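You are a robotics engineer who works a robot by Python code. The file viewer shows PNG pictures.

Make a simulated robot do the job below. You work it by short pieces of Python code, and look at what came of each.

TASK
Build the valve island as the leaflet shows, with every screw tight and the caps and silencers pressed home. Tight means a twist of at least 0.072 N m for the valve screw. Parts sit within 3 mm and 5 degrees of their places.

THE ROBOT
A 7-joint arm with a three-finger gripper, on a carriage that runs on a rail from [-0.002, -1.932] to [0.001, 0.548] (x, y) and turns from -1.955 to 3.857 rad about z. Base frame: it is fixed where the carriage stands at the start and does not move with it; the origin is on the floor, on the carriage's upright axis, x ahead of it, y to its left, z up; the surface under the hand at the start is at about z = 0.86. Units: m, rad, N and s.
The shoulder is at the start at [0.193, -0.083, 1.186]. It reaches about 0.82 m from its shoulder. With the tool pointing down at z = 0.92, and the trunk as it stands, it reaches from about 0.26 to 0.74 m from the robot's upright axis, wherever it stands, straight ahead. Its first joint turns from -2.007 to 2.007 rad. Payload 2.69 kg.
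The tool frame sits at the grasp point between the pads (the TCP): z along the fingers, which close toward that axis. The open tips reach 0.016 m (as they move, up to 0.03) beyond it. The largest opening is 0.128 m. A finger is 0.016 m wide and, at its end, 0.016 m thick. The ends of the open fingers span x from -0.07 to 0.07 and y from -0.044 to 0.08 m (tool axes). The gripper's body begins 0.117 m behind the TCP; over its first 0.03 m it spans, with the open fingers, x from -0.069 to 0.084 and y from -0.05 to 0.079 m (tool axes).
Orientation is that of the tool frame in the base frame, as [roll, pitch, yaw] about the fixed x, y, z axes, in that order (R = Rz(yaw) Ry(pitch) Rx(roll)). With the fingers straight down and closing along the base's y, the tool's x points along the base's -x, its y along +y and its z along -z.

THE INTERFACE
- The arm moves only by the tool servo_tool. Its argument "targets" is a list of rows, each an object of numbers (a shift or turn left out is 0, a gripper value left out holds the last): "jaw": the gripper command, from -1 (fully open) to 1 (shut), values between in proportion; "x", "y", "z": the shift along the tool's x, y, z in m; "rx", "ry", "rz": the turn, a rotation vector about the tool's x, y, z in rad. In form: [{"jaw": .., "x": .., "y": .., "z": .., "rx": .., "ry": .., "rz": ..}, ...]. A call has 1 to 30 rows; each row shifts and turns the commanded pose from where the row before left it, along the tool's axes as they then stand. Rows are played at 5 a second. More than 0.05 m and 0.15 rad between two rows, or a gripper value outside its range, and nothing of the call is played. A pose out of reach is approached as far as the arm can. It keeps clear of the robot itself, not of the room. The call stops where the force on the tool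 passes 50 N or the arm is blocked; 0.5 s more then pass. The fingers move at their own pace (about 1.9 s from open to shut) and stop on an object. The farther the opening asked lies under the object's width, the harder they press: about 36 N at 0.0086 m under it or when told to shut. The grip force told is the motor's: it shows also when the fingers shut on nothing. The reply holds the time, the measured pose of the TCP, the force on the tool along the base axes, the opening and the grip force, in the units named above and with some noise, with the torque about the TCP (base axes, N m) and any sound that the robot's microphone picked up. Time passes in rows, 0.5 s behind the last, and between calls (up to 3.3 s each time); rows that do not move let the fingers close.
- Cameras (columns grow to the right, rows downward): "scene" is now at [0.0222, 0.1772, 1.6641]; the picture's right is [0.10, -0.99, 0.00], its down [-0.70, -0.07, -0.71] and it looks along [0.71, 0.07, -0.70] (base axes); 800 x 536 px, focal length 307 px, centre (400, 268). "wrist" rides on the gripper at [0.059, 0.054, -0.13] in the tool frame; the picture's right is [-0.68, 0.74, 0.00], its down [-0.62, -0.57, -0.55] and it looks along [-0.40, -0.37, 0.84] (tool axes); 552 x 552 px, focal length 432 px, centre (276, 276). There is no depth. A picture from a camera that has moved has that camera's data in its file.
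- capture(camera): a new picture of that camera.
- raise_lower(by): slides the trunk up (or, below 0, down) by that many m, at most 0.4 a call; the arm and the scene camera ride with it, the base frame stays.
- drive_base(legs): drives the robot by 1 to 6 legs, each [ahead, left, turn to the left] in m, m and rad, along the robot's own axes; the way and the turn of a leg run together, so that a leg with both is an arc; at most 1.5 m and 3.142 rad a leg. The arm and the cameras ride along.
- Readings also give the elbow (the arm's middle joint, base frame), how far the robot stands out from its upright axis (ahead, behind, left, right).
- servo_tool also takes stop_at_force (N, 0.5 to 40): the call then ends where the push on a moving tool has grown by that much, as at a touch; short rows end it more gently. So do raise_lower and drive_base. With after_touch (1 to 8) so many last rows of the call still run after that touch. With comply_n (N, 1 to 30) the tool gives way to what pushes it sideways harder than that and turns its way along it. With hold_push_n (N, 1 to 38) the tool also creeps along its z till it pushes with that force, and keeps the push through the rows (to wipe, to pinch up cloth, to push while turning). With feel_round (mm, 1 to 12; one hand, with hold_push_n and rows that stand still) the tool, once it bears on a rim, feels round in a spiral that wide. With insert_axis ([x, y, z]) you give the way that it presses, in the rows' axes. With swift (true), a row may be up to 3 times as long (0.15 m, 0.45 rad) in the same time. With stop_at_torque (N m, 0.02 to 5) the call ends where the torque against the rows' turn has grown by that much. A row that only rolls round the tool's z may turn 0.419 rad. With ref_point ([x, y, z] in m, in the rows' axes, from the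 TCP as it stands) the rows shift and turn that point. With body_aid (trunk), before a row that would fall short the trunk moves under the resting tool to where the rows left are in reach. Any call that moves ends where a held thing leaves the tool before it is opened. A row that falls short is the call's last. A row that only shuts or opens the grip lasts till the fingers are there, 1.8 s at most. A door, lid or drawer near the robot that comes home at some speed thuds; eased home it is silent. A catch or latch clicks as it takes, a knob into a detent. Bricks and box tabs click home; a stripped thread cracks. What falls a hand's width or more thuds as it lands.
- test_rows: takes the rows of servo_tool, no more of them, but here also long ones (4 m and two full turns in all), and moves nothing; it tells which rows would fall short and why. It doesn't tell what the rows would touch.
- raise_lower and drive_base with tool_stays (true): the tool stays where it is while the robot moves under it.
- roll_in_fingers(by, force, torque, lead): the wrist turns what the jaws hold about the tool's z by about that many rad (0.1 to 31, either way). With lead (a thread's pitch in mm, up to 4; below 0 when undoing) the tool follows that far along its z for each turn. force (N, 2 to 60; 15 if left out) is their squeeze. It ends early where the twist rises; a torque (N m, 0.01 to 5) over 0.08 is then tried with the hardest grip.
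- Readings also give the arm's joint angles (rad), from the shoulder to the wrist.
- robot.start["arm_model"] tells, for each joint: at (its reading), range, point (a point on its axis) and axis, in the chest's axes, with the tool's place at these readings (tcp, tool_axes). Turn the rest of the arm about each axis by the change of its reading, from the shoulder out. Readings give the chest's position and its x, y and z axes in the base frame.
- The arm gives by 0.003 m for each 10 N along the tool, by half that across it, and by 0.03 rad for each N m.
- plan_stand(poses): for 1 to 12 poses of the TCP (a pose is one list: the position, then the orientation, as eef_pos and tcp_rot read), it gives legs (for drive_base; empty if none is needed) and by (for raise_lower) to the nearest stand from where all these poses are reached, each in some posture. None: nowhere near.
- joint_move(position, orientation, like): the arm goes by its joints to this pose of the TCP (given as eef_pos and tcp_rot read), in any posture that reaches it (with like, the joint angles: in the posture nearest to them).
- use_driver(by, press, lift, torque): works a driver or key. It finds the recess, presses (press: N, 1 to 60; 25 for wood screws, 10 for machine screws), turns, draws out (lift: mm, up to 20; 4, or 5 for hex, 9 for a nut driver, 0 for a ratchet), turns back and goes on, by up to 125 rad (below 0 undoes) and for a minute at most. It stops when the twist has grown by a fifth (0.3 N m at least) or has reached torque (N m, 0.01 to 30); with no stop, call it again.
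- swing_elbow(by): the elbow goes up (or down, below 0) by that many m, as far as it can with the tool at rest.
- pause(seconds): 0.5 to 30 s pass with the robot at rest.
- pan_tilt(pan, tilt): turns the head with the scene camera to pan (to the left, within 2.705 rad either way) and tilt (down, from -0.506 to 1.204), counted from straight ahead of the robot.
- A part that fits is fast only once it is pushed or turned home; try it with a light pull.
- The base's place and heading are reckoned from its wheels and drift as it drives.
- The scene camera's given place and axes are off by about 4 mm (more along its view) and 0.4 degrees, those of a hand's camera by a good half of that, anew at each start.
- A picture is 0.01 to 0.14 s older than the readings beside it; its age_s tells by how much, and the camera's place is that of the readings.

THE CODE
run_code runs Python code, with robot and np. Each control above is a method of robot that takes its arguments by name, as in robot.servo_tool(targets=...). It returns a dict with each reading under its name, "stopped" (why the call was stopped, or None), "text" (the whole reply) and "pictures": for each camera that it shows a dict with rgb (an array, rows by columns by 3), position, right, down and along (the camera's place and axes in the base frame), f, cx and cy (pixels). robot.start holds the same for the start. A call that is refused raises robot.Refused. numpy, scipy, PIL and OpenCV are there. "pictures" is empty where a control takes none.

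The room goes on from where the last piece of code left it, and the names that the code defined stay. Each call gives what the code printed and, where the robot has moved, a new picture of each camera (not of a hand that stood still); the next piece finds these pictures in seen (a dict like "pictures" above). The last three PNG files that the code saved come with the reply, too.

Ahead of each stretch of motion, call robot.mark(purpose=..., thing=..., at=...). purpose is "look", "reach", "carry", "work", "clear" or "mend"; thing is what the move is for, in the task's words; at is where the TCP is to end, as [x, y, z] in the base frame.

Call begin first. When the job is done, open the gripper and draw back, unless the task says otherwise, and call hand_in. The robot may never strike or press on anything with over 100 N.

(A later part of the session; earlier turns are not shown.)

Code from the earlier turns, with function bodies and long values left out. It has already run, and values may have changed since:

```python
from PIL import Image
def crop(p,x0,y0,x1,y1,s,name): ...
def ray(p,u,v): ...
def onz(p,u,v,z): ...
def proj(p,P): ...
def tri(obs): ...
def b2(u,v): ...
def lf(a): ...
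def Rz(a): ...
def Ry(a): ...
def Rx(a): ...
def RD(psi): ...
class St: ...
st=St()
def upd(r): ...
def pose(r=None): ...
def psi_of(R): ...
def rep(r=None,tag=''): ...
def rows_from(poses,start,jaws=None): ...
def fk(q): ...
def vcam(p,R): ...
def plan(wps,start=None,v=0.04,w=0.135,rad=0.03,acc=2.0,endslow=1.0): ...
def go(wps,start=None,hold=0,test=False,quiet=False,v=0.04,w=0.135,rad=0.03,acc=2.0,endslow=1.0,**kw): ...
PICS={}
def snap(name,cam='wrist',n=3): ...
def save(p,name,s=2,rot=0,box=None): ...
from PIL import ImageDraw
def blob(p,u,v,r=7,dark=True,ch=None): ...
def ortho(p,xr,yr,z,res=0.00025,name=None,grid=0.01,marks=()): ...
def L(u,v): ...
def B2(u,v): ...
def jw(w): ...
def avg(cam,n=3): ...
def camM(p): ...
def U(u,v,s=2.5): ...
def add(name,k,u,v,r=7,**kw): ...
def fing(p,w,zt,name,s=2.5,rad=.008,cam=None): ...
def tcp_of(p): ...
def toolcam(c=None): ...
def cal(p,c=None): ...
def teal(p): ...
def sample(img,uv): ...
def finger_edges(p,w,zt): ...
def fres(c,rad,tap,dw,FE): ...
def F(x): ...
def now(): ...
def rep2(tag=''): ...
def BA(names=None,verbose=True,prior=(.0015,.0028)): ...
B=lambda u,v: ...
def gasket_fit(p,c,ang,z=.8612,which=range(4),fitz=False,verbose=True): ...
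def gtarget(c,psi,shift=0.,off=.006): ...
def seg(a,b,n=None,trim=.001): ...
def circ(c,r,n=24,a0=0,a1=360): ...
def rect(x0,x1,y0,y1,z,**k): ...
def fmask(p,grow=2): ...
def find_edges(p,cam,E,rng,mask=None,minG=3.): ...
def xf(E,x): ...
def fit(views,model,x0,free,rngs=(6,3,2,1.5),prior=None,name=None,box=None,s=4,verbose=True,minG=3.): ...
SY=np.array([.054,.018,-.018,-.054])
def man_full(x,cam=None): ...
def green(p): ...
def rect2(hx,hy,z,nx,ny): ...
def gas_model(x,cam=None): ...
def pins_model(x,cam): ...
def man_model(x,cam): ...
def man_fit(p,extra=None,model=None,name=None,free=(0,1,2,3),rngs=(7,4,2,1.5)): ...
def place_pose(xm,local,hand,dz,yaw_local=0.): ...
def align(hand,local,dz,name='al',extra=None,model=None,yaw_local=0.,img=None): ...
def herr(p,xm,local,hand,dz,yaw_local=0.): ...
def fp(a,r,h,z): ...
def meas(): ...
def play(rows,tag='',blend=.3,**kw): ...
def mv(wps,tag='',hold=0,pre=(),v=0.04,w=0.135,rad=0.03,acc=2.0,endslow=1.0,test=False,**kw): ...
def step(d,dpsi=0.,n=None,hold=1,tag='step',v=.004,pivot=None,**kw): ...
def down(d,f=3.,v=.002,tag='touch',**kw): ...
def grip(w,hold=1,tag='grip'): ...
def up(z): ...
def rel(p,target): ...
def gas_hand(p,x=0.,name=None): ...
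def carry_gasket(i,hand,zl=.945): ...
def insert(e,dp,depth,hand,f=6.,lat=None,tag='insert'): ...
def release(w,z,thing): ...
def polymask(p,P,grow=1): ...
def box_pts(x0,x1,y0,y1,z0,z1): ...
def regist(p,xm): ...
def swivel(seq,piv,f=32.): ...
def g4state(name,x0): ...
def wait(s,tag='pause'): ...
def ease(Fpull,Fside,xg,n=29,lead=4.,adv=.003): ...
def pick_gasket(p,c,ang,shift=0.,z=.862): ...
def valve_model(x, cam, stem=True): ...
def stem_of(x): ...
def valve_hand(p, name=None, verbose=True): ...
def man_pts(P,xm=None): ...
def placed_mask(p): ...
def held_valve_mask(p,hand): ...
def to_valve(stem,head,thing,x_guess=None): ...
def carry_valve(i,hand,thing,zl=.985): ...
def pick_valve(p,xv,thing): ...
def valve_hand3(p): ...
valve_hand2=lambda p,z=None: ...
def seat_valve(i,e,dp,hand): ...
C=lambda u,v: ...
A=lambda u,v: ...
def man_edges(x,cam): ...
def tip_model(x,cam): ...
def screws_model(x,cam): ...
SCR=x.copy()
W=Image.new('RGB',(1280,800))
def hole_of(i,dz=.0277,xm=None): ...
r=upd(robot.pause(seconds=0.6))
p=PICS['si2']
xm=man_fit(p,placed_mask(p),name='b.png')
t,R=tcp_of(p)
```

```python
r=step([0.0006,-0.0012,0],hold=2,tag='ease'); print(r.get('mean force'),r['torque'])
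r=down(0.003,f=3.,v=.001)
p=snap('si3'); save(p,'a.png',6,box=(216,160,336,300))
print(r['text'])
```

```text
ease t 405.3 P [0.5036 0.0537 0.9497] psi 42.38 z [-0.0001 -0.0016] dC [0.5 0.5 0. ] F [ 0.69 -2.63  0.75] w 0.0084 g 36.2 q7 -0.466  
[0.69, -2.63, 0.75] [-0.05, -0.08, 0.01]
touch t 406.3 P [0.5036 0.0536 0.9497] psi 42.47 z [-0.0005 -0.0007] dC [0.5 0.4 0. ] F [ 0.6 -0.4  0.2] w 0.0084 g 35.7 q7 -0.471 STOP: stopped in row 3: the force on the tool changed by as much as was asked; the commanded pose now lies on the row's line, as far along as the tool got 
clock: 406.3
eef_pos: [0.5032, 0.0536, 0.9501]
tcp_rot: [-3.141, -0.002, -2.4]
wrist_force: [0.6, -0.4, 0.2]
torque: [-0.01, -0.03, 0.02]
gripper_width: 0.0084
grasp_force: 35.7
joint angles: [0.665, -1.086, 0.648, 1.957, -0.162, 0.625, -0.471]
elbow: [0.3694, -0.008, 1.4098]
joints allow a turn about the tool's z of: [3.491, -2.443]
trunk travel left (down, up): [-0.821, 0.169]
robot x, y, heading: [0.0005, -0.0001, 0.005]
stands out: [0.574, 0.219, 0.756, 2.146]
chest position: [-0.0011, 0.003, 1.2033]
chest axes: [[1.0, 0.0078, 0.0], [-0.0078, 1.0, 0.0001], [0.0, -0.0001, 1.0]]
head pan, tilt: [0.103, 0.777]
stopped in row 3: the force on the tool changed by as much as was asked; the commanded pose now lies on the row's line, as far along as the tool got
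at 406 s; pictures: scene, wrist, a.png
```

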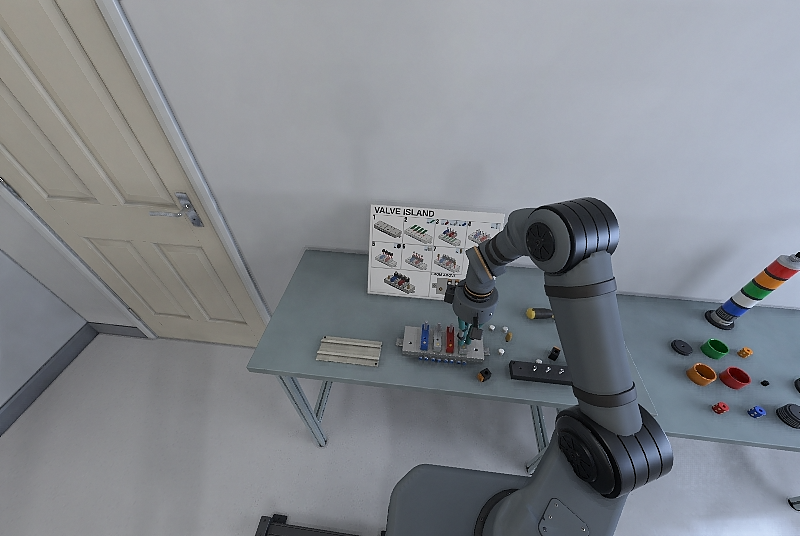

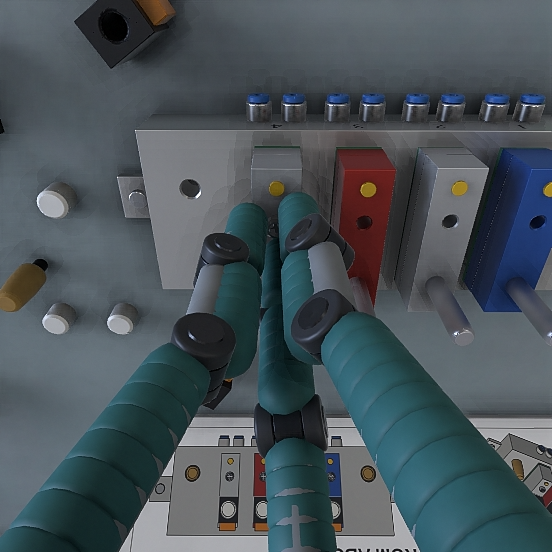

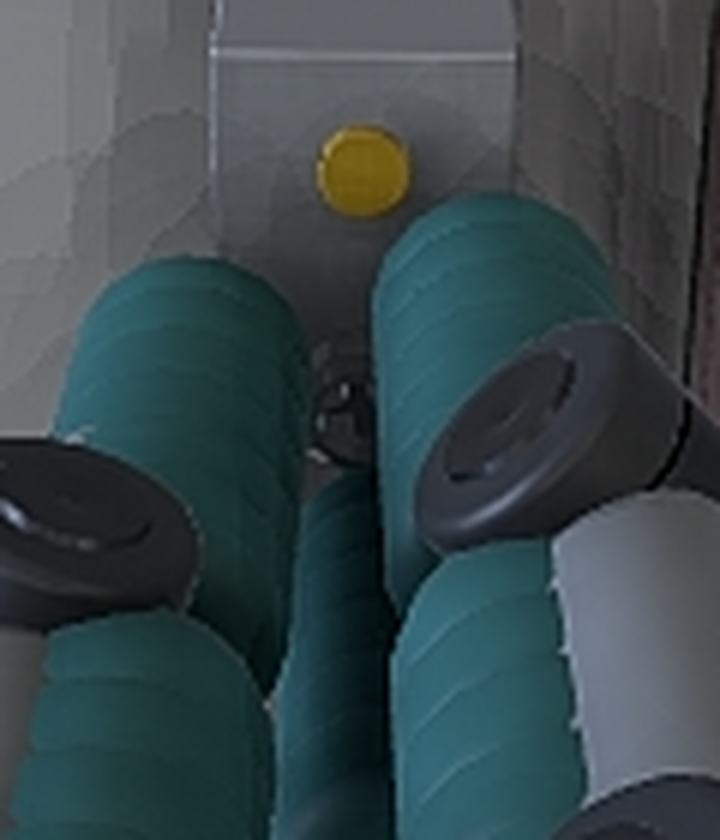

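```python
robot.mark(purpose='work',thing='screw',at=[0.5035,0.0537,0.9465])
def roll(by,lead=.8,torque=.11,force=20,tag='roll'):
    r=upd(robot.roll_in_fingers(by=by,force=force,torque=torque,lead=lead))
    st.C=meas(); st.jaw=jw(r['gripper_width'])
    print(tag,'t',r['clock'],'P',st.C[0],'psi %.1f'%psi_of(st.C[1]),'z',st.C[1][:2,2],'F',r['wrist_force'],'w',r['gripper_width'],'q7',r['joint angles'][6])
    print('  ',[l for l in r['text'].split('\n') if not any(l.startswith(k) for k in('clock','eef_pos','tcp_rot','wrist_force','torque:','gripper_width','grasp_force','joint','elbow','trunk','robot x','stands','chest','head pan'))])
    return r
r=roll(12.5)
p=snap('sr1'); save(p,'a.png',6,box=(216,160,336,300))
```

```text
roll t 442.0 P [0.5033 0.0538 0.9489] psi -134.2 z [0.0037 0.0036] F [0.0, -0.1, -0.2] w 0.0144 q7 2.414
   ['mean force: [0.08, 0.1, -0.01]', 'fingers rolled: 12.497', 'strokes: 5']
at 442 s; pictures: scene, wrist, a.png
```

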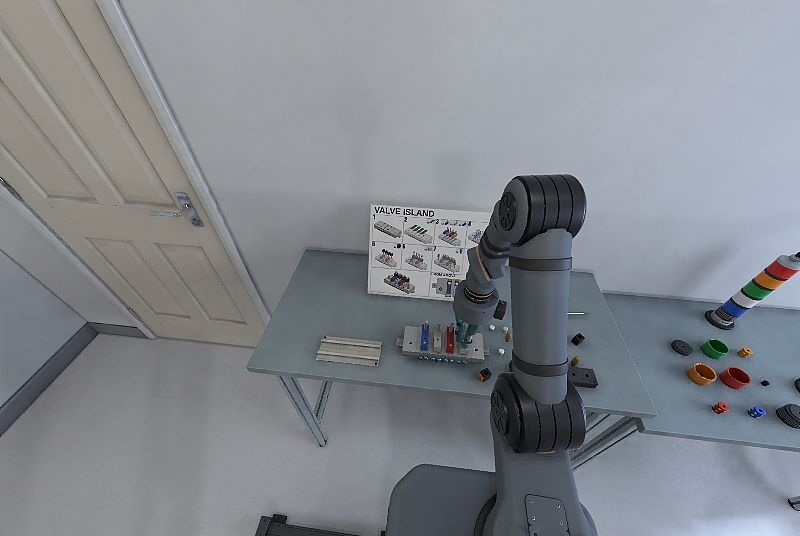

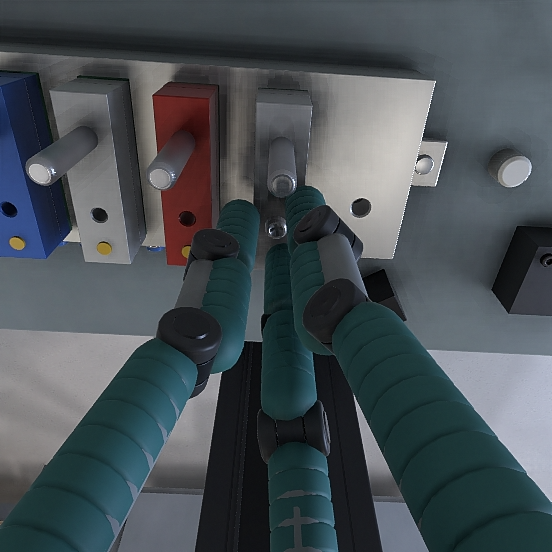

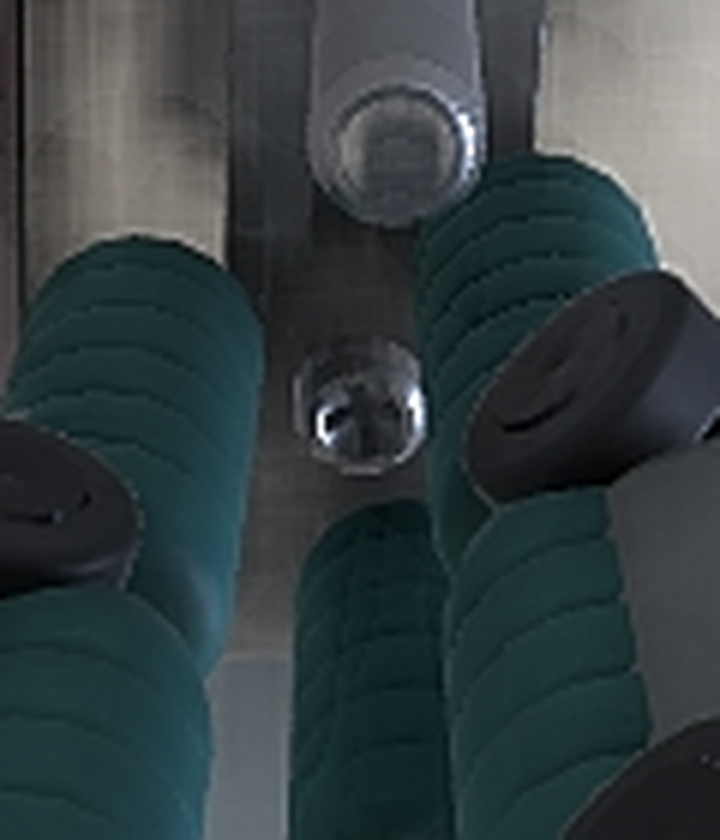

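```python
p=PICS['sr1']; q=PICS['si3']
xp=man_fit(p,placed_mask(p),name='b.png'); xq=man_fit(q,placed_mask(q))
P=regist(p,xp); Q=regist(q,xq)
print(tcp_of(p)[0],tcp_of(q)[0])
for i in (2,1):
    h=hole_of(i); bt=man_pts([[-.027,SY[i],.0287]])[0]
    ob=[];oh=[]
    for pic,C in((p,P),(q,Q)):
        u=proj(C,bt); b=blob(pic,u[0],u[1],r=11,dark=False,ch=[.0,1,-1]); ob.append((C,b[0],b[1]))
        u=proj(C,h); b2=blob(pic,u[0],u[1],r=11); oh.append((C,b2[0],b2[1])); print(b,b2)
    print(i,'button',tri(ob),'hole',tri(oh))
box=(246,200,306,250)
im=Image.fromarray((255*(p['rgb'][box[1]:box[3],box[0]:box[2]]/255.)**.6).astype(np.uint8)).resize((1080,900),Image.BICUBIC)
D=ImageDraw.Draw(im); h=hole_of(3)
for dz,c in [(0,(255,0,0)),(.004,(0,255,0)),(.007,(0,128,255))]:
    a=np.linspace(0,2*np.pi,60); pts=h+np.stack([.0045*np.cos(a),.0045*np.sin(a),0*a+dz],1)
    for u in (proj(P,pts)-box[:2])*18: D.ellipse([u[0]-2,u[1]-2,u[0]+2,u[1]+2],fill=c)
im.save('a.png')
save(p,'c.png',5,box=(0,150,220,280))
```

```text
fit [516.13 106.88 889.6   -3.37   0.     0.    42.   115.     2.63  12.    36.   -15.2   94.     4.5   27.     8.5    1.97   1.26] sd [0.08 0.18 0.51 0.54] n 97 med 0.13
fit [516.09 107.41 887.8   -4.04   0.     0.    42.   115.     2.63  12.    36.   -15.2   94.     4.5   27.     8.5    1.97   1.26] sd [0.13 0.13 0.42 0.8 ] n 100 med 0.17
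[0.5037 0.0533 0.949 ] [0.504  0.0537 0.9493]
(np.float64(185.85167923425806), np.float64(251.52234341523138), np.float64(9.877604484829016)) (np.float64(187.61082643735708), np.float64(218.84864681803458), np.float64(16.212006361861352))
(np.float64(368.3671328671328), np.float64(189.6624920534011), np.float64(15.888817233911933)) (np.float64(364.21462965052854), np.float64(222.901158635218), np.float64(14.499202552004965))
2 button (array([0.4888, 0.0905, 0.9193]), [0.00067, 0.00067]) hole (array([0.5037, 0.0899, 0.9185]), [9e-05, 9e-05])
(np.float64(104.42173892352353), np.float64(248.70935849236187), np.float64(13.738444252015924)) (np.float64(99.7300752962314), np.float64(215.45919276054354), np.float64(15.67082231182127))
(np.float64(459.65267979744414), np.float64(188.34711677479825), np.float64(15.590546416166303)) (np.float64(449.71192329665746), np.float64(221.31560145448682), np.float64(14.046432540609885))
1 button (array([0.4882, 0.1257, 0.9196]), [7e-05, 7e-05]) hole (array([0.5031, 0.1255, 0.9184]), [2e-05, 2e-05])
at 442 s; pictures: b.png, a.png, c.png
```

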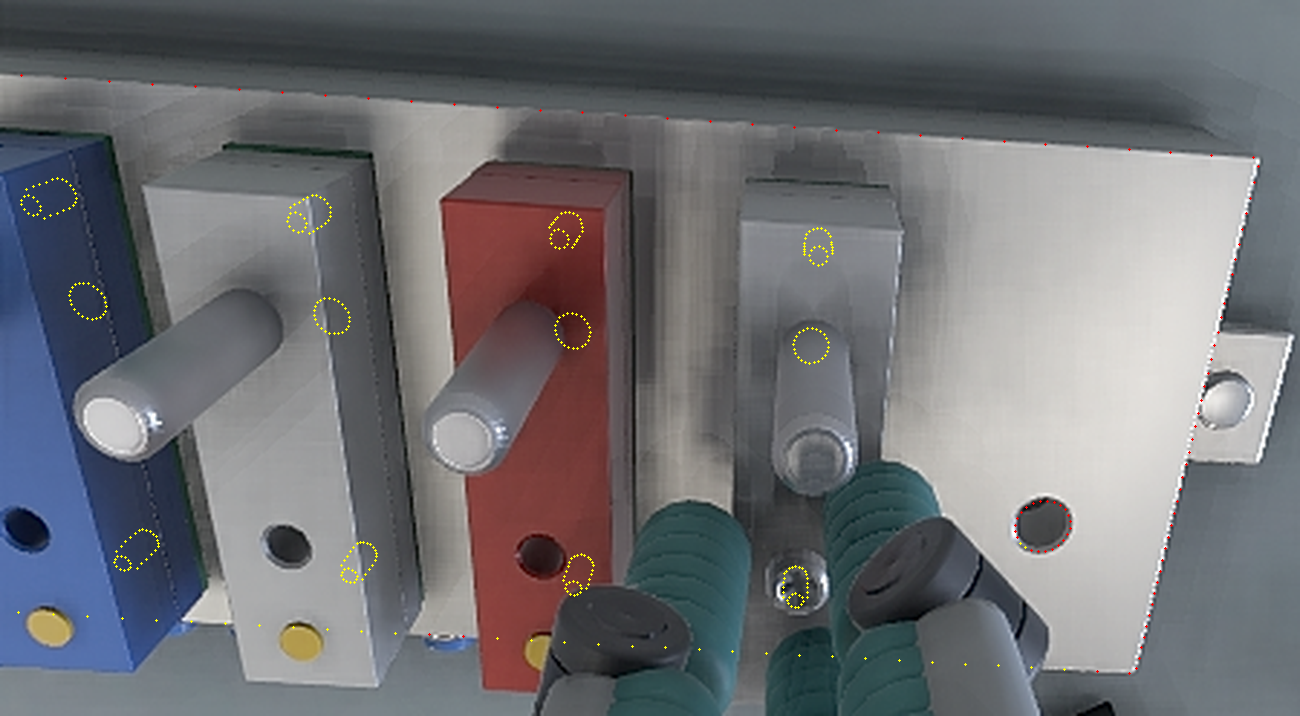

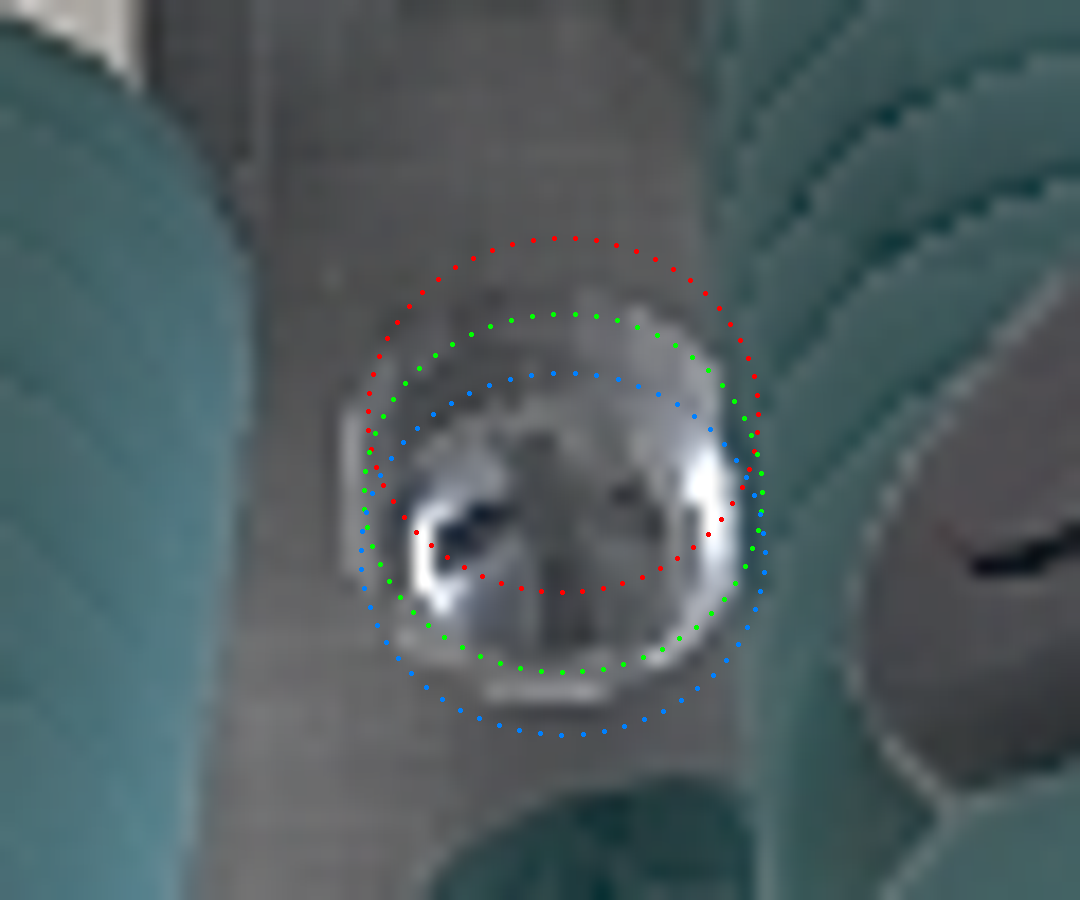

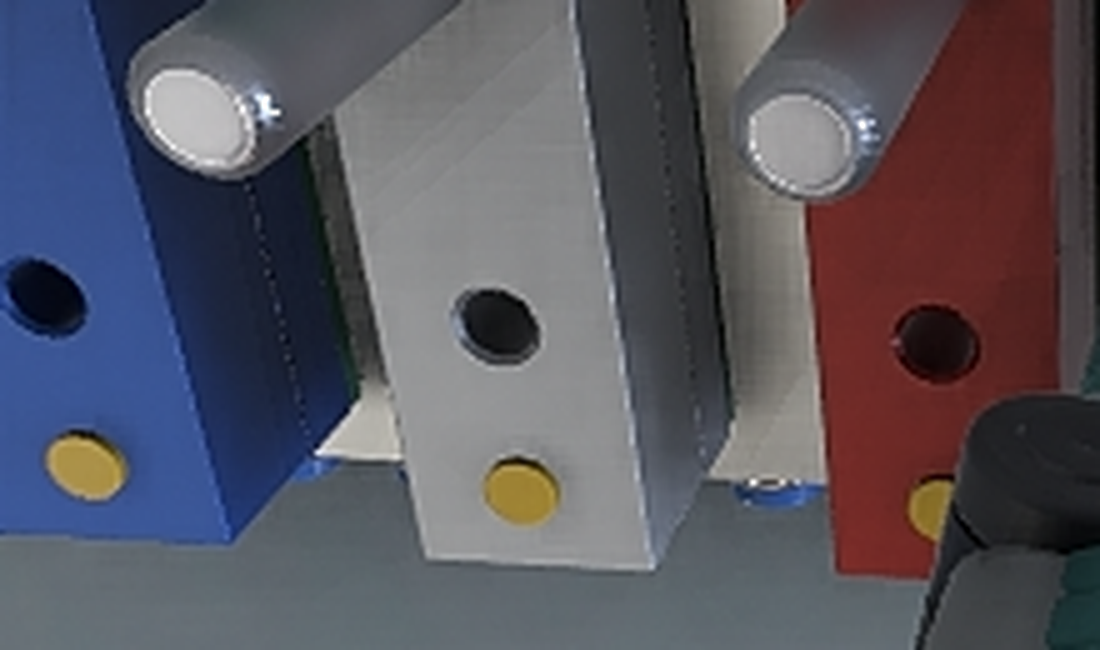

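```python
r=roll(25,lead=.45,torque=.12)
print(r['text'])
p=snap('sr2'); save(p,'a.png',6,box=(216,160,336,300))
```

```text
roll t 494.4 P [0.5031 0.0539 0.9482] psi -132.0 z [ 0.0113 -0.0011] F [0.5, 0.2, 0.6] w 0.0144 q7 2.253
   ['mean force: [-0.04, -0.22, 0.05]', 'fingers rolled: 12.217', 'strokes: 6', 'stopped: it turns too hard, or the strokes slip, at about 0.10 N m']
clock: 494.4
eef_pos: [0.5028, 0.0544, 0.9488]
tcp_rot: [3.133, -0.008, 0.838]
wrist_force: [0.5, 0.2, 0.6]
mean force: [-0.04, -0.22, 0.05]
torque: [0.02, 0.02, -0.01]
gripper_width: 0.0144
grasp_force: 0.1
joint angles: [-0.234, 0.197, 0.527, 2.265, -0.103, 0.393, 2.253]
elbow: [0.3872, 0.0508, 1.4354]
trunk travel left (down, up): [-0.821, 0.169]
robot x, y, heading: [0.0005, -0.0002, 0.005]
stands out: [0.606, 0.219, 0.756, 2.146]
chest position: [-0.0011, 0.003, 1.2032]
chest axes: [[1.0, 0.0077, 0.0], [-0.0077, 1.0, 0.0], [0.0, 0.0, 1.0]]
head pan, tilt: [0.103, 0.777]
fingers rolled: 12.217
strokes: 6
stopped: it turns too hard, or the strokes slip, at about 0.10 N m
at 494 s; pictures: scene, wrist, a.png
```

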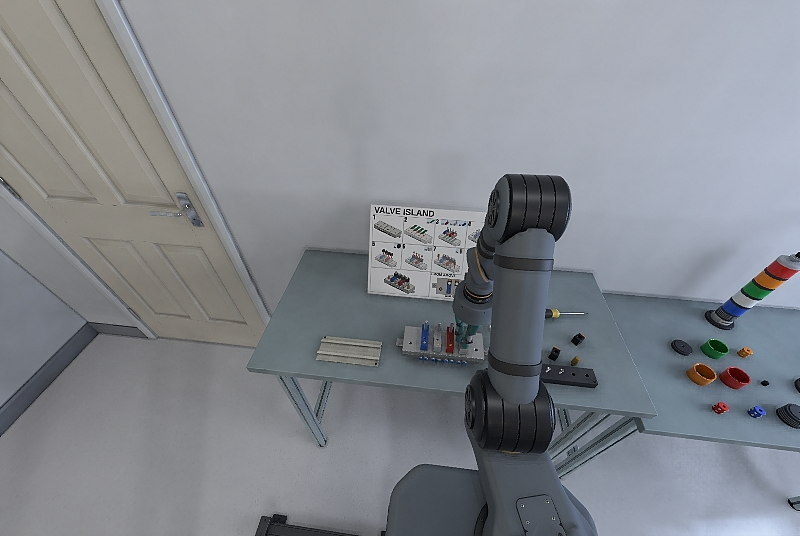

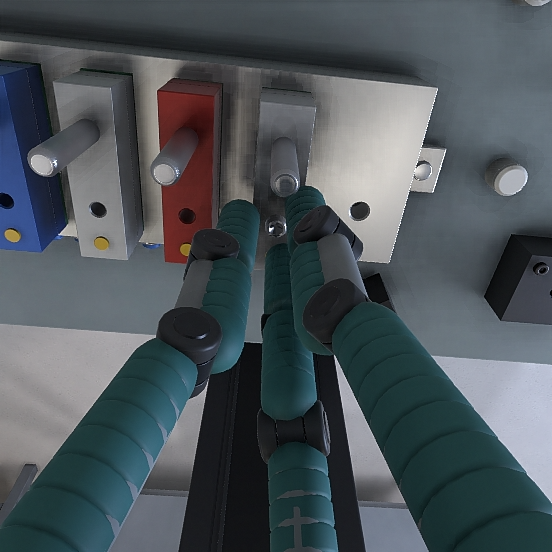

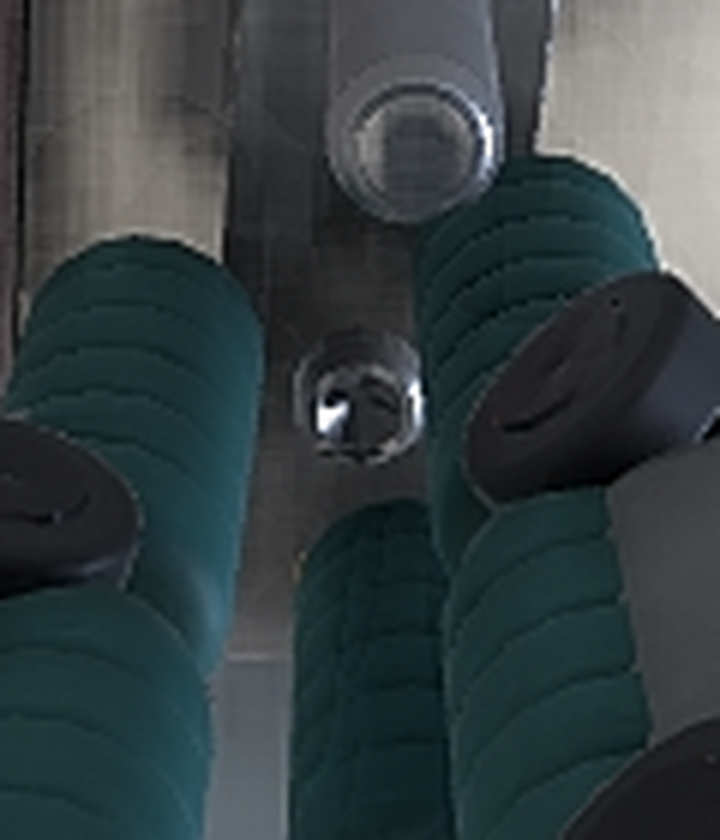

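```python
def vtop_model(x,cam):
    hx,hy=.035,.01
    E=[seg((-hx,-hy,0),(hx,-hy,0),30),seg((-hx,hy,0),(hx,hy,0),30),seg((-hx,-hy,0),(-hx,hy,0),14),seg((hx,-hy,0),(hx,hy,0),14),circ((-.027,0,.001),.00294),circ((.019,0,.0375),.00344,16)]
    return xf(np.vstack(E),x)
def headpic(name,i,out,dzs=(0,.0033),rh=.0045):
    p=PICS[name]; xm=man_fit(p,placed_mask(p))
    c=man_pts([[0,SY[i],.0277]],xm)[0]
    x=fit([(p,p,fmask(p))],vtop_model,[*c,xm[3],0,0],(0,1,2,3),rngs=(3,2,1.5),prior={2:.001,3:.01},name='b.png')
    h=xf(np.array([[-.012,0,0,0,0,1.]]),x)[0,:3]; t,R=tcp_of(p); print('hole in tool',R.T@(h-t))
    u0=proj(p,h); box=(int(u0[0])-22,int(u0[1])-18,int(u0[0])+22,int(u0[1])+26)
    im=Image.fromarray((255*np.clip(p['rgb'][box[1]:box[3],box[0]:box[2]]/160.,0,1)**.8).astype(np.uint8)).resize((792,792),Image.BICUBIC)
    D=ImageDraw.Draw(im)
    for dz,c in zip(dzs,[(255,0,0),(0,255,0),(0,128,255)]):
        a=np.linspace(0,2*np.pi,40); pts=h+np.stack([rh*np.cos(a),rh*np.sin(a),0*a+dz],1)
        for u in (proj(p,pts)-box[:2])*18: D.ellipse([u[0]-2,u[1]-2,u[0]+2,u[1]+2],fill=c)
    if out: im.save(out)
    return im
PICS['sr2']=avg('wrist',10)[0]
a=headpic('sr1',3,None); b=headpic('sr2',3,None)
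W=Image.new('RGB',(1584,792)); W.paste(a,(0,0)); W.paste(b,(792,0)); W.save('a.png')
```

```text
fit [516.13 106.88 889.6   -3.37   0.     0.    42.   115.     2.63  12.    36.   -15.2   94.     4.5   27.     8.5    1.97   1.26] sd [0.08 0.18 0.51 0.54] n 97 med 0.13
fit [515.56  53.14 916.31  -3.35   0.     0.  ] sd [0.11 0.08 0.47 3.19] n 54 med 0.14
hole in tool [-0.0004 -0.      0.0327]
Traceback (most recent call last):
  File "code84", line 19, in <module>
    a=headpic('sr1',3,None); b=headpic('sr2',3,None)
                               ~~~~~~~^^^^^^^^^^^^^^
  File "code84", line 6, in headpic
    p=PICS[name]; xm=man_fit(p,placed_mask(p))
                     ~~~~~~~^^^^^^^^^^^^^^^^^^
  File "code20", line 6, in man_fit
    m=fmask(p); a=p['rgb'].astype(float)+4
  File "code17", line 10, in fmask
    w=p['w']; k=toolcam(np.zeros(6)); m=np.zeros((552,552),np.uint8); zt=.03 if w<.06 else .03-.014*((w-.03)/.098)**2
      ~^^^^^
KeyError: 'w'
at 494 s; pictures: b.png
```

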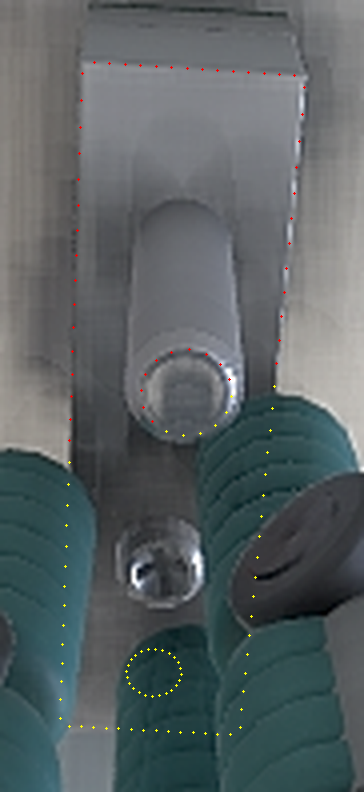

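```python
snap('sr2','wrist',10)
a=headpic('sr1',3,None); b=headpic('sr2',3,None)
W=Image.new('RGB',(1584,792)); W.paste(a,(0,0)); W.paste(b,(792,0)); W.save('a.png')
```

```text
fit [516.13 106.88 889.6   -3.37   0.     0.    42.   115.     2.63  12.    36.   -15.2   94.     4.5   27.     8.5    1.97   1.26] sd [0.08 0.18 0.51 0.54] n 97 med 0.13
fit [515.56  53.14 916.31  -3.35   0.     0.  ] sd [0.11 0.08 0.47 3.19] n 54 med 0.14
hole in tool [-0.0004 -0.      0.0327]
fit [516.01 106.87 888.6   -4.19   0.     0.    42.   115.     2.63  12.    36.   -15.2   94.     4.5   27.     8.5    1.97   1.26] sd [0.06 0.13 0.33 0.59] n 93 med 0.17
fit [515.66  53.58 916.51  -6.5    0.     0.  ] sd [0.13 0.09 0.63 3.79] n 53 med 0.21
hole in tool [ 0.0002 -0.0002  0.0311]
at 494 s; pictures: b.png, a.png
```

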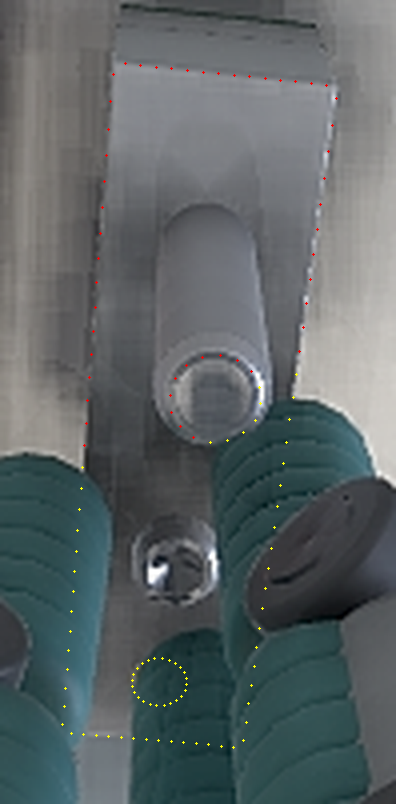

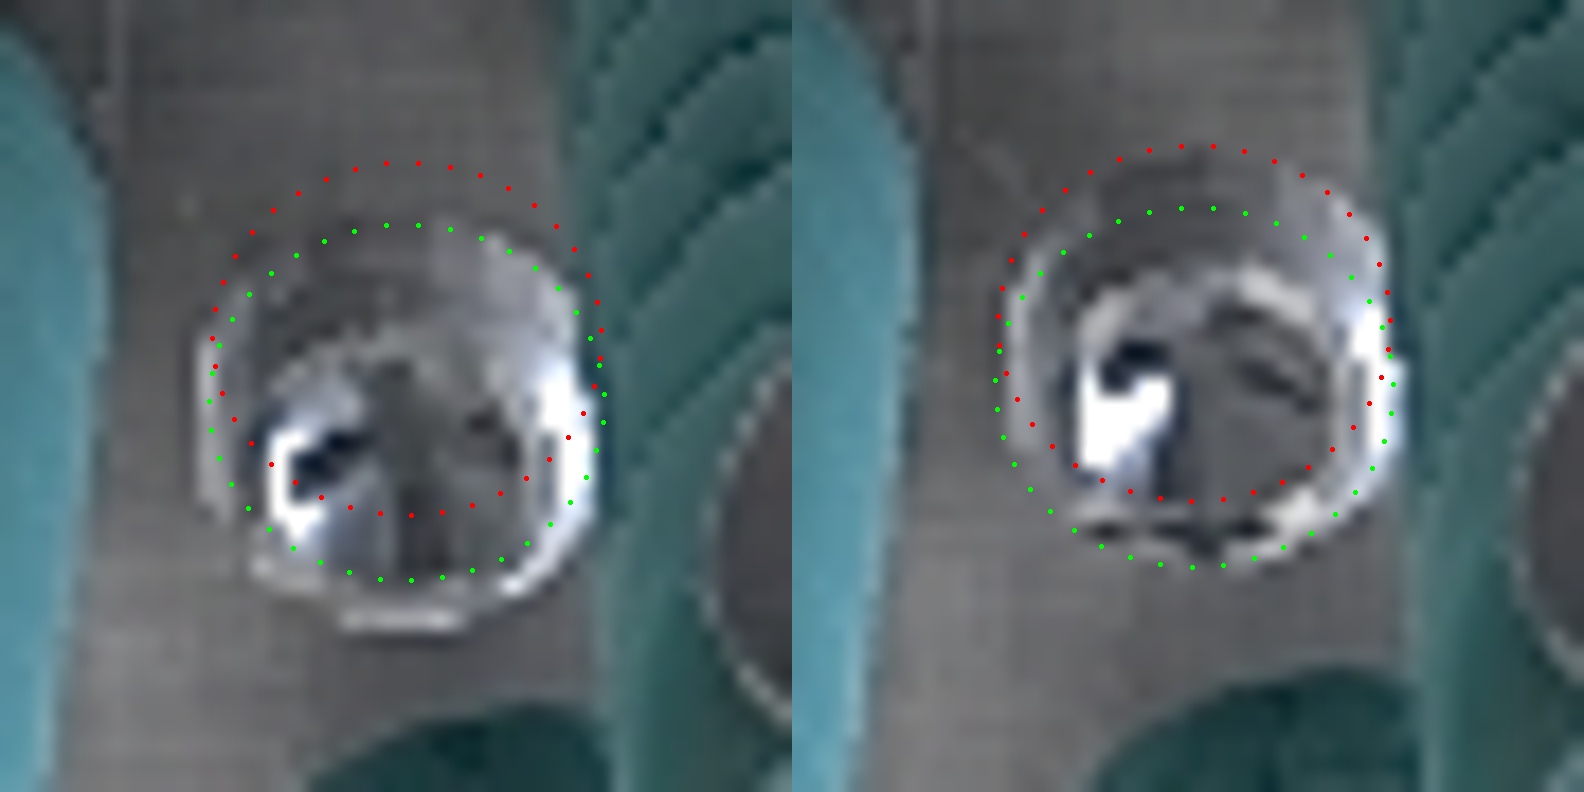

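```python
r=play([dict(z=.0009),dict(x=0.),dict(jaw=1.),dict(x=0.)],'grip'); print(r['torque'])
r=play([dict(rz=.05) for i in range(10)],'twist',stop_at_torque=.13); print(r['text'])
T=[]
for k in range(4):
    r=upd(robot.pause(seconds=.5)); T.append(r['torque']+r['mean force'])
print(np.array(T),np.mean(T,0))
p=snap('sr3'); save(p,'a.png',6,box=(216,160,336,300))
```

```text
grip t 495.8 P [0.5026 0.0533 0.9466] psi -131.97 z [ 0.0118 -0.0002] dC [-0.4 -0.4 -0.5] F [-0.03 -0.28 -0.04] w 0.0086 g 35.7 q7 2.251  
[0.05, -0.04, 0.01]
twist t 500.1 P [0.5031 0.0533 0.9472] psi -160.80 z [ 0.0097 -0.0023] dC [ 0.1 -0.3  0.1] F [-0.9  0.1 -0.5] w 0.0086 g 35.5 q7 2.71  
clock: 500.1
eef_pos: [0.5025, 0.0533, 0.9462]
tcp_rot: [3.137, -0.009, 0.335]
wrist_force: [-0.9, 0.1, -0.5]
torque: [0.0, -0.05, 0.03]
gripper_width: 0.0086
grasp_force: 35.5
joint angles: [-0.318, 0.325, 0.538, 2.246, -0.108, 0.403, 2.71]
elbow: [0.3842, 0.0558, 1.4336]
joints allow a turn about the tool's z of: [0.349, -6.109]
trunk travel left (down, up): [-0.821, 0.169]
robot x, y, heading: [0.0005, -0.0002, 0.005]
stands out: [0.602, 0.218, 0.756, 2.146]
chest position: [-0.0009, 0.003, 1.2032]
chest axes: [[1.0, 0.0077, -0.0002], [-0.0077, 1.0, 0.0], [0.0002, 0.0, 1.0]]
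head pan, tilt: [0.103, 0.777]
[[ 0.05 -0.02  0.04 -0.55 -0.13 -0.17]
 [-0.01 -0.06 -0.03 -0.88 -0.17 -0.5 ]
 [ 0.01 -0.02  0.04 -1.1  -0.1  -0.07]
 [ 0.02 -0.04  0.01 -1.   -0.22 -0.06]] [ 0.0175 -0.035   0.015  -0.8825 -0.155  -0.2   ]
at 502 s; pictures: scene, wrist, a.png
```

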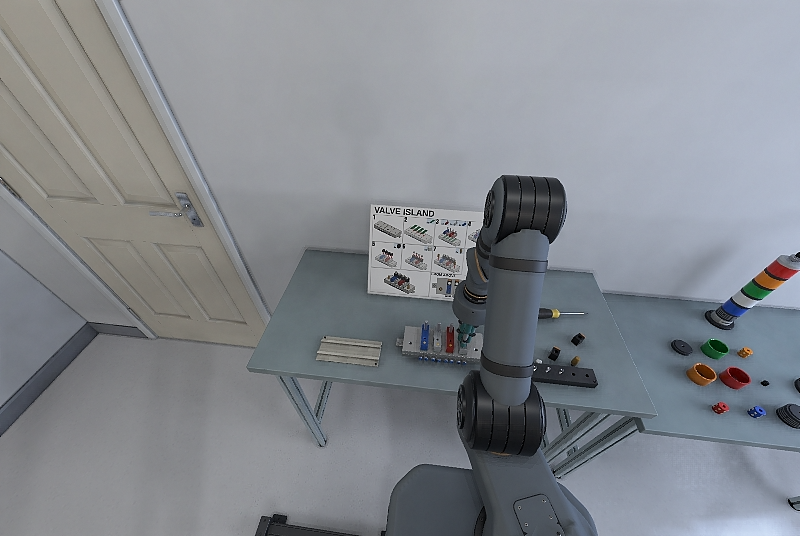

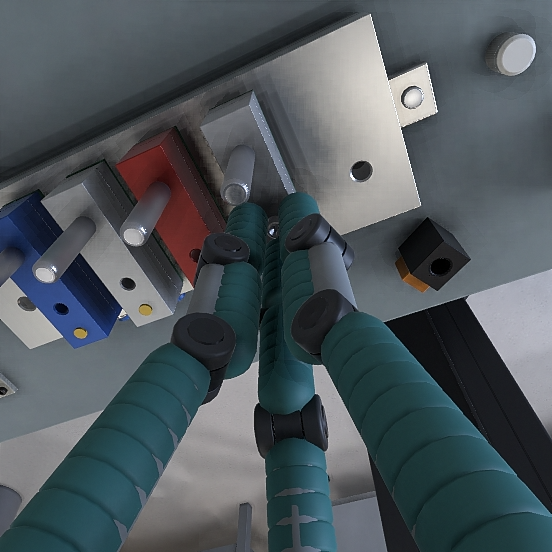

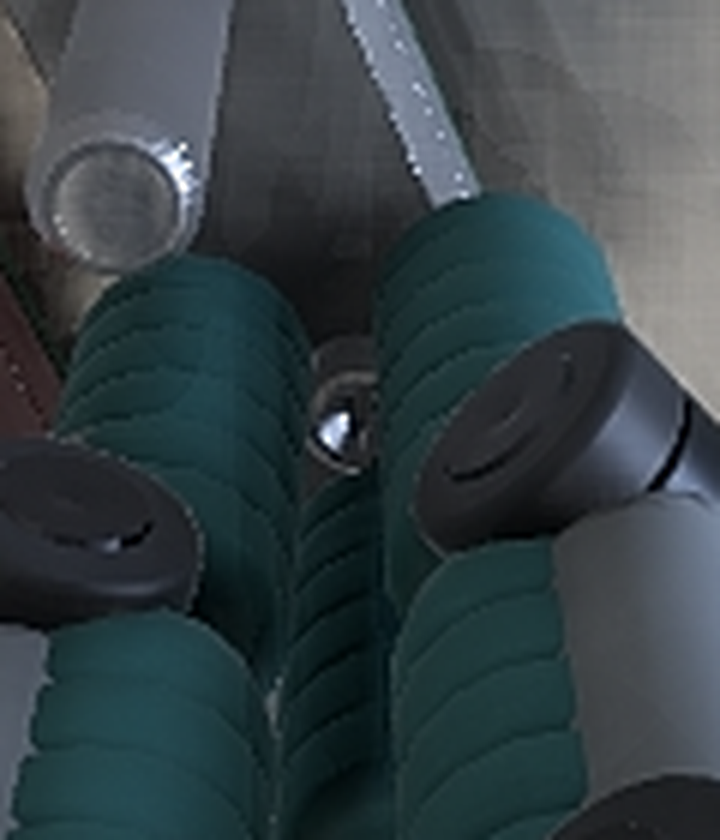

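```python
r=play([dict(rz=.045) for i in range(5)],'twist',stop_at_torque=.085); print(r['text'])
p=snap('sr4',n=8); 
W=Image.new('RGB',(1500,600))
for k,n in enumerate(['sr2','sr3','sr4']):
    a=PICS[n]['rgb'][210:246,261:291]; W.paste(Image.fromarray((255*np.clip(a/200.,0,1)**.7).astype(np.uint8)).resize((500,600),Image.BICUBIC),(500*k,0))
W.save('a.png')
```

```text
twist t 503.0 P [0.5027 0.0534 0.9462] psi -162.04 z [ 0.0105 -0.0027] dC [0. 0. 0.] F [-0.9  0.3 -0.4] w 0.0086 g 35.9 q7 2.73 STOP: stopped in row 3: the torque grew by the amount asked; the commanded pose is now the measured one 
clock: 503.0
eef_pos: [0.5025, 0.0533, 0.9461]
tcp_rot: [3.135, -0.009, 0.313]
wrist_force: [-0.9, 0.3, -0.4]
torque: [-0.01, -0.04, -0.01]
gripper_width: 0.0086
grasp_force: 35.9
joint angles: [-0.323, 0.332, 0.538, 2.246, -0.108, 0.403, 2.73]
elbow: [0.3842, 0.0558, 1.4336]
joints allow a turn about the tool's z of: [0.349, -6.109]
trunk travel left (down, up): [-0.821, 0.169]
robot x, y, heading: [0.0005, -0.0002, 0.005]
stands out: [0.601, 0.218, 0.756, 2.146]
chest position: [-0.0011, 0.003, 1.2033]
chest axes: [[1.0, 0.0076, 0.0], [-0.0076, 1.0, 0.0], [0.0, 0.0, 1.0]]
head pan, tilt: [0.103, 0.777]
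stopped in row 3: the torque grew by the amount asked; the commanded pose is now the measured one
at 503 s; pictures: scene, wrist, a.png
```

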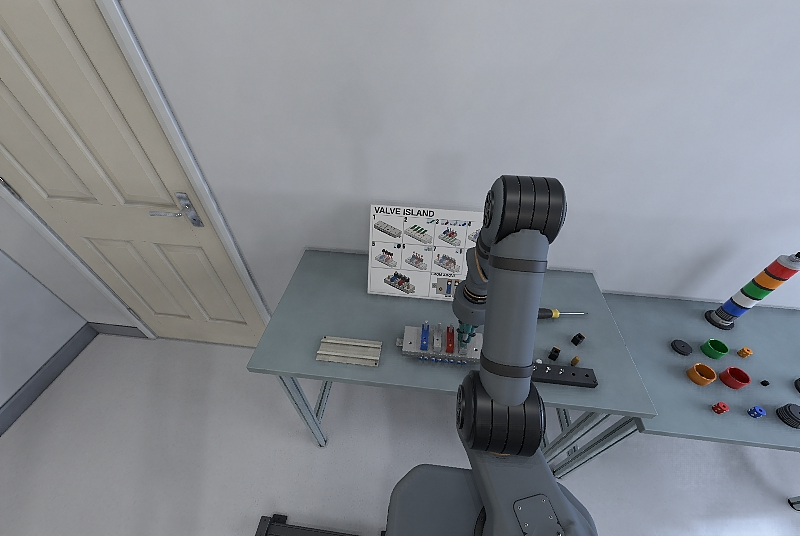

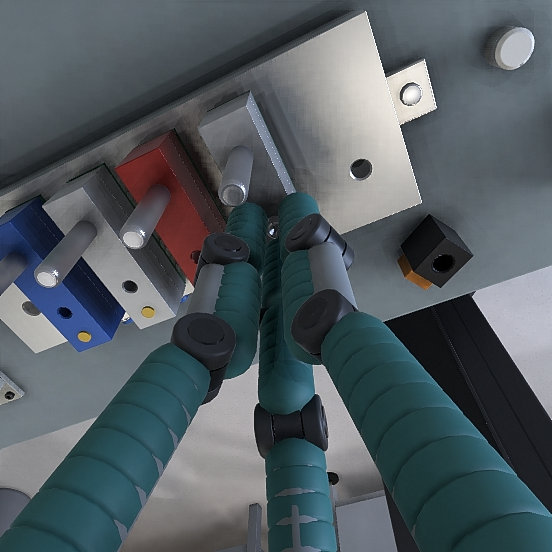

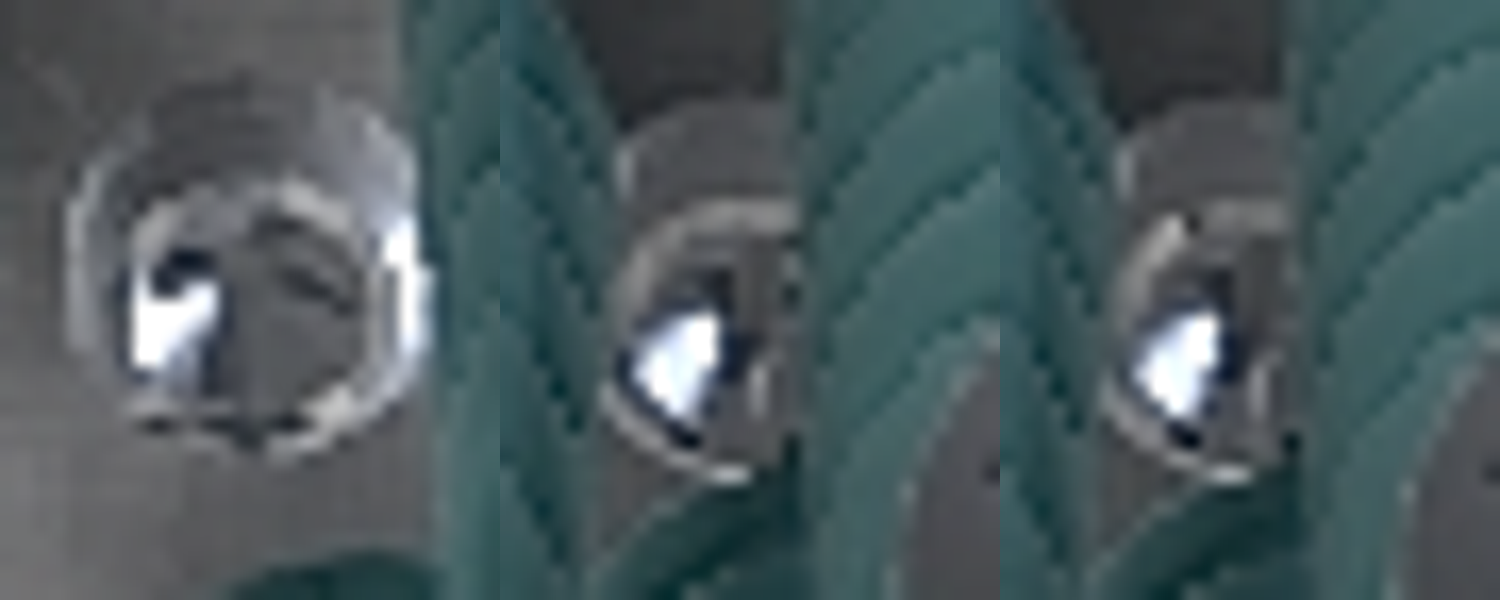

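```python
def to_screw(k,test=False):
    x,y=0.4588,-0.1046-0.035*k; p,R=st.C; ps=psi_of(R); ps=ps if ps<60 else ps-360
    Rm=lambda f: RD(ps+(42.6-ps)*f)
    robot.mark(purpose='clear',thing='screw',at=list(up(.995)))
    return x,y,ps,Rm
x,y,ps,Rm=to_screw(1); p0=st.C[0]
wps=[(up(.99),Rm(0.0),jw(.022)),(np.array([(p0[0]+x)/2,(p0[1]+y)/2,1.0]),Rm(.5)),(np.array([x,y,.985]),Rm(.97)),(np.array([x,y,.945]),Rm(1))]
mv(wps,pre=[dict(jaw=jw(.014),z=-.001)],test=True)
```

```text
31 every row is in reach
at 503 s; pictures: scene, wrist
```

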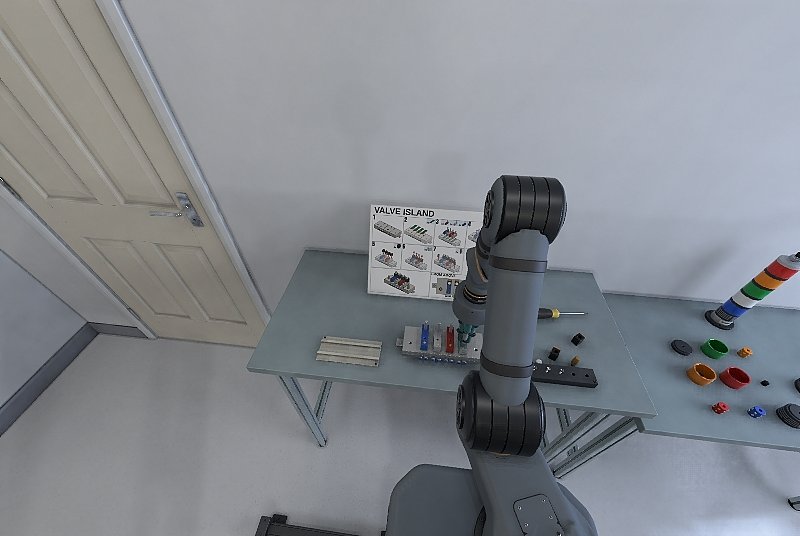

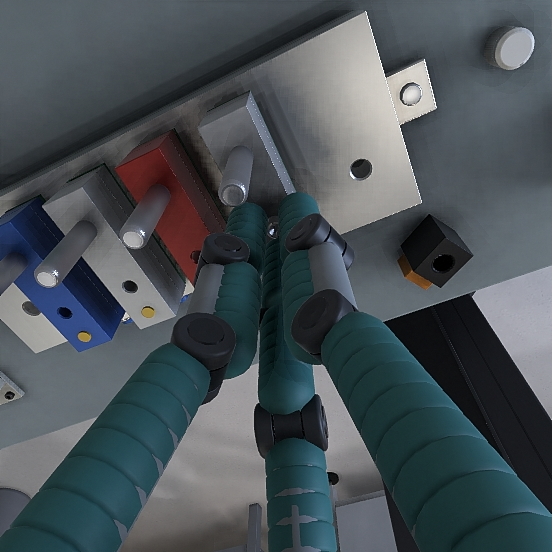

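```python
def leave_screw():
    robot.mark(purpose='clear',thing='screw',at=list(up(.99)))
    return mv([(up(.989),st.C[1])],pre=[dict(jaw=jw(.015),z=-.001)],acc=1.5,endslow=.3,tag='release')
def reach_screw(k):
    x,y=0.4588,-0.1046-0.035*k; p0,R=st.C; ps=psi_of(R); ps=ps if ps<60 else ps-360
    Rm=lambda f: RD(ps+(42.6-ps)*f)
    robot.mark(purpose='reach',thing='screw',at=[x,y,.9245])
    wps=[(np.array([(p0[0]+x)/2,(p0[1]+y)/2,1.0]),Rm(.5),jw(.022)),(np.array([x,y,.975]),Rm(.97)),(np.array([x,y,.945]),Rm(1))]
    return mv(wps,hold=1,w=.145,tag='hover')
def screw_meas(name,k):
    p=snap(name,n=4); x0=SCR.copy()
    def model(x,cam):
        E=screws_model(x,cam); n=len(E)//4; return E[n*k:]
    x=fit([(p,p,fmask(p))],model,x0,(0,1),rngs=(6,3,2,1.5),name='b.png')
    c=np.array([x[0]+x[8]*k,x[1]-x[3]*k,x[2]]); t,R=tcp_of(p); print('screw',c,'tcp',t,'e',(c-t)*1000)
    return c-t
leave_screw(); r=reach_screw(1); print(r['joint angles'])
e=screw_meas('sc2',1)
```

```text
release t 504.7 P [0.5035 0.0531 0.9898] psi -162.07 z [ 0.0095 -0.0028] dC [ 0.6 -0.2 -0.1] F [-0.7  0.7  1.2] w 0.015 g 0.0 q7 2.684  
hover t 510.5 P [ 0.4591 -0.1399  0.9442] psi 42.61 z [-0.0072  0.0028] dC [ 0.2 -0.2 -0.6] F [-0.3 -0.9  0.9] w 0.0221 g 0.0 q7 -1.042  
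[0.592, -0.375, 0.518, 2.321, -0.089, 0.36, -1.042]
fit [ 460.12 -105.11  899.81   35.      4.51    4.32    3.    883.13   -0.08] sd [0.04 0.03] n 155 med 0.18
screw [ 0.46   -0.1401  0.8998] tcp [ 0.4594 -0.1402  0.9448] e [  0.6847   0.0438 -45.0351]
at 511 s; pictures: scene, wrist, b.png
```

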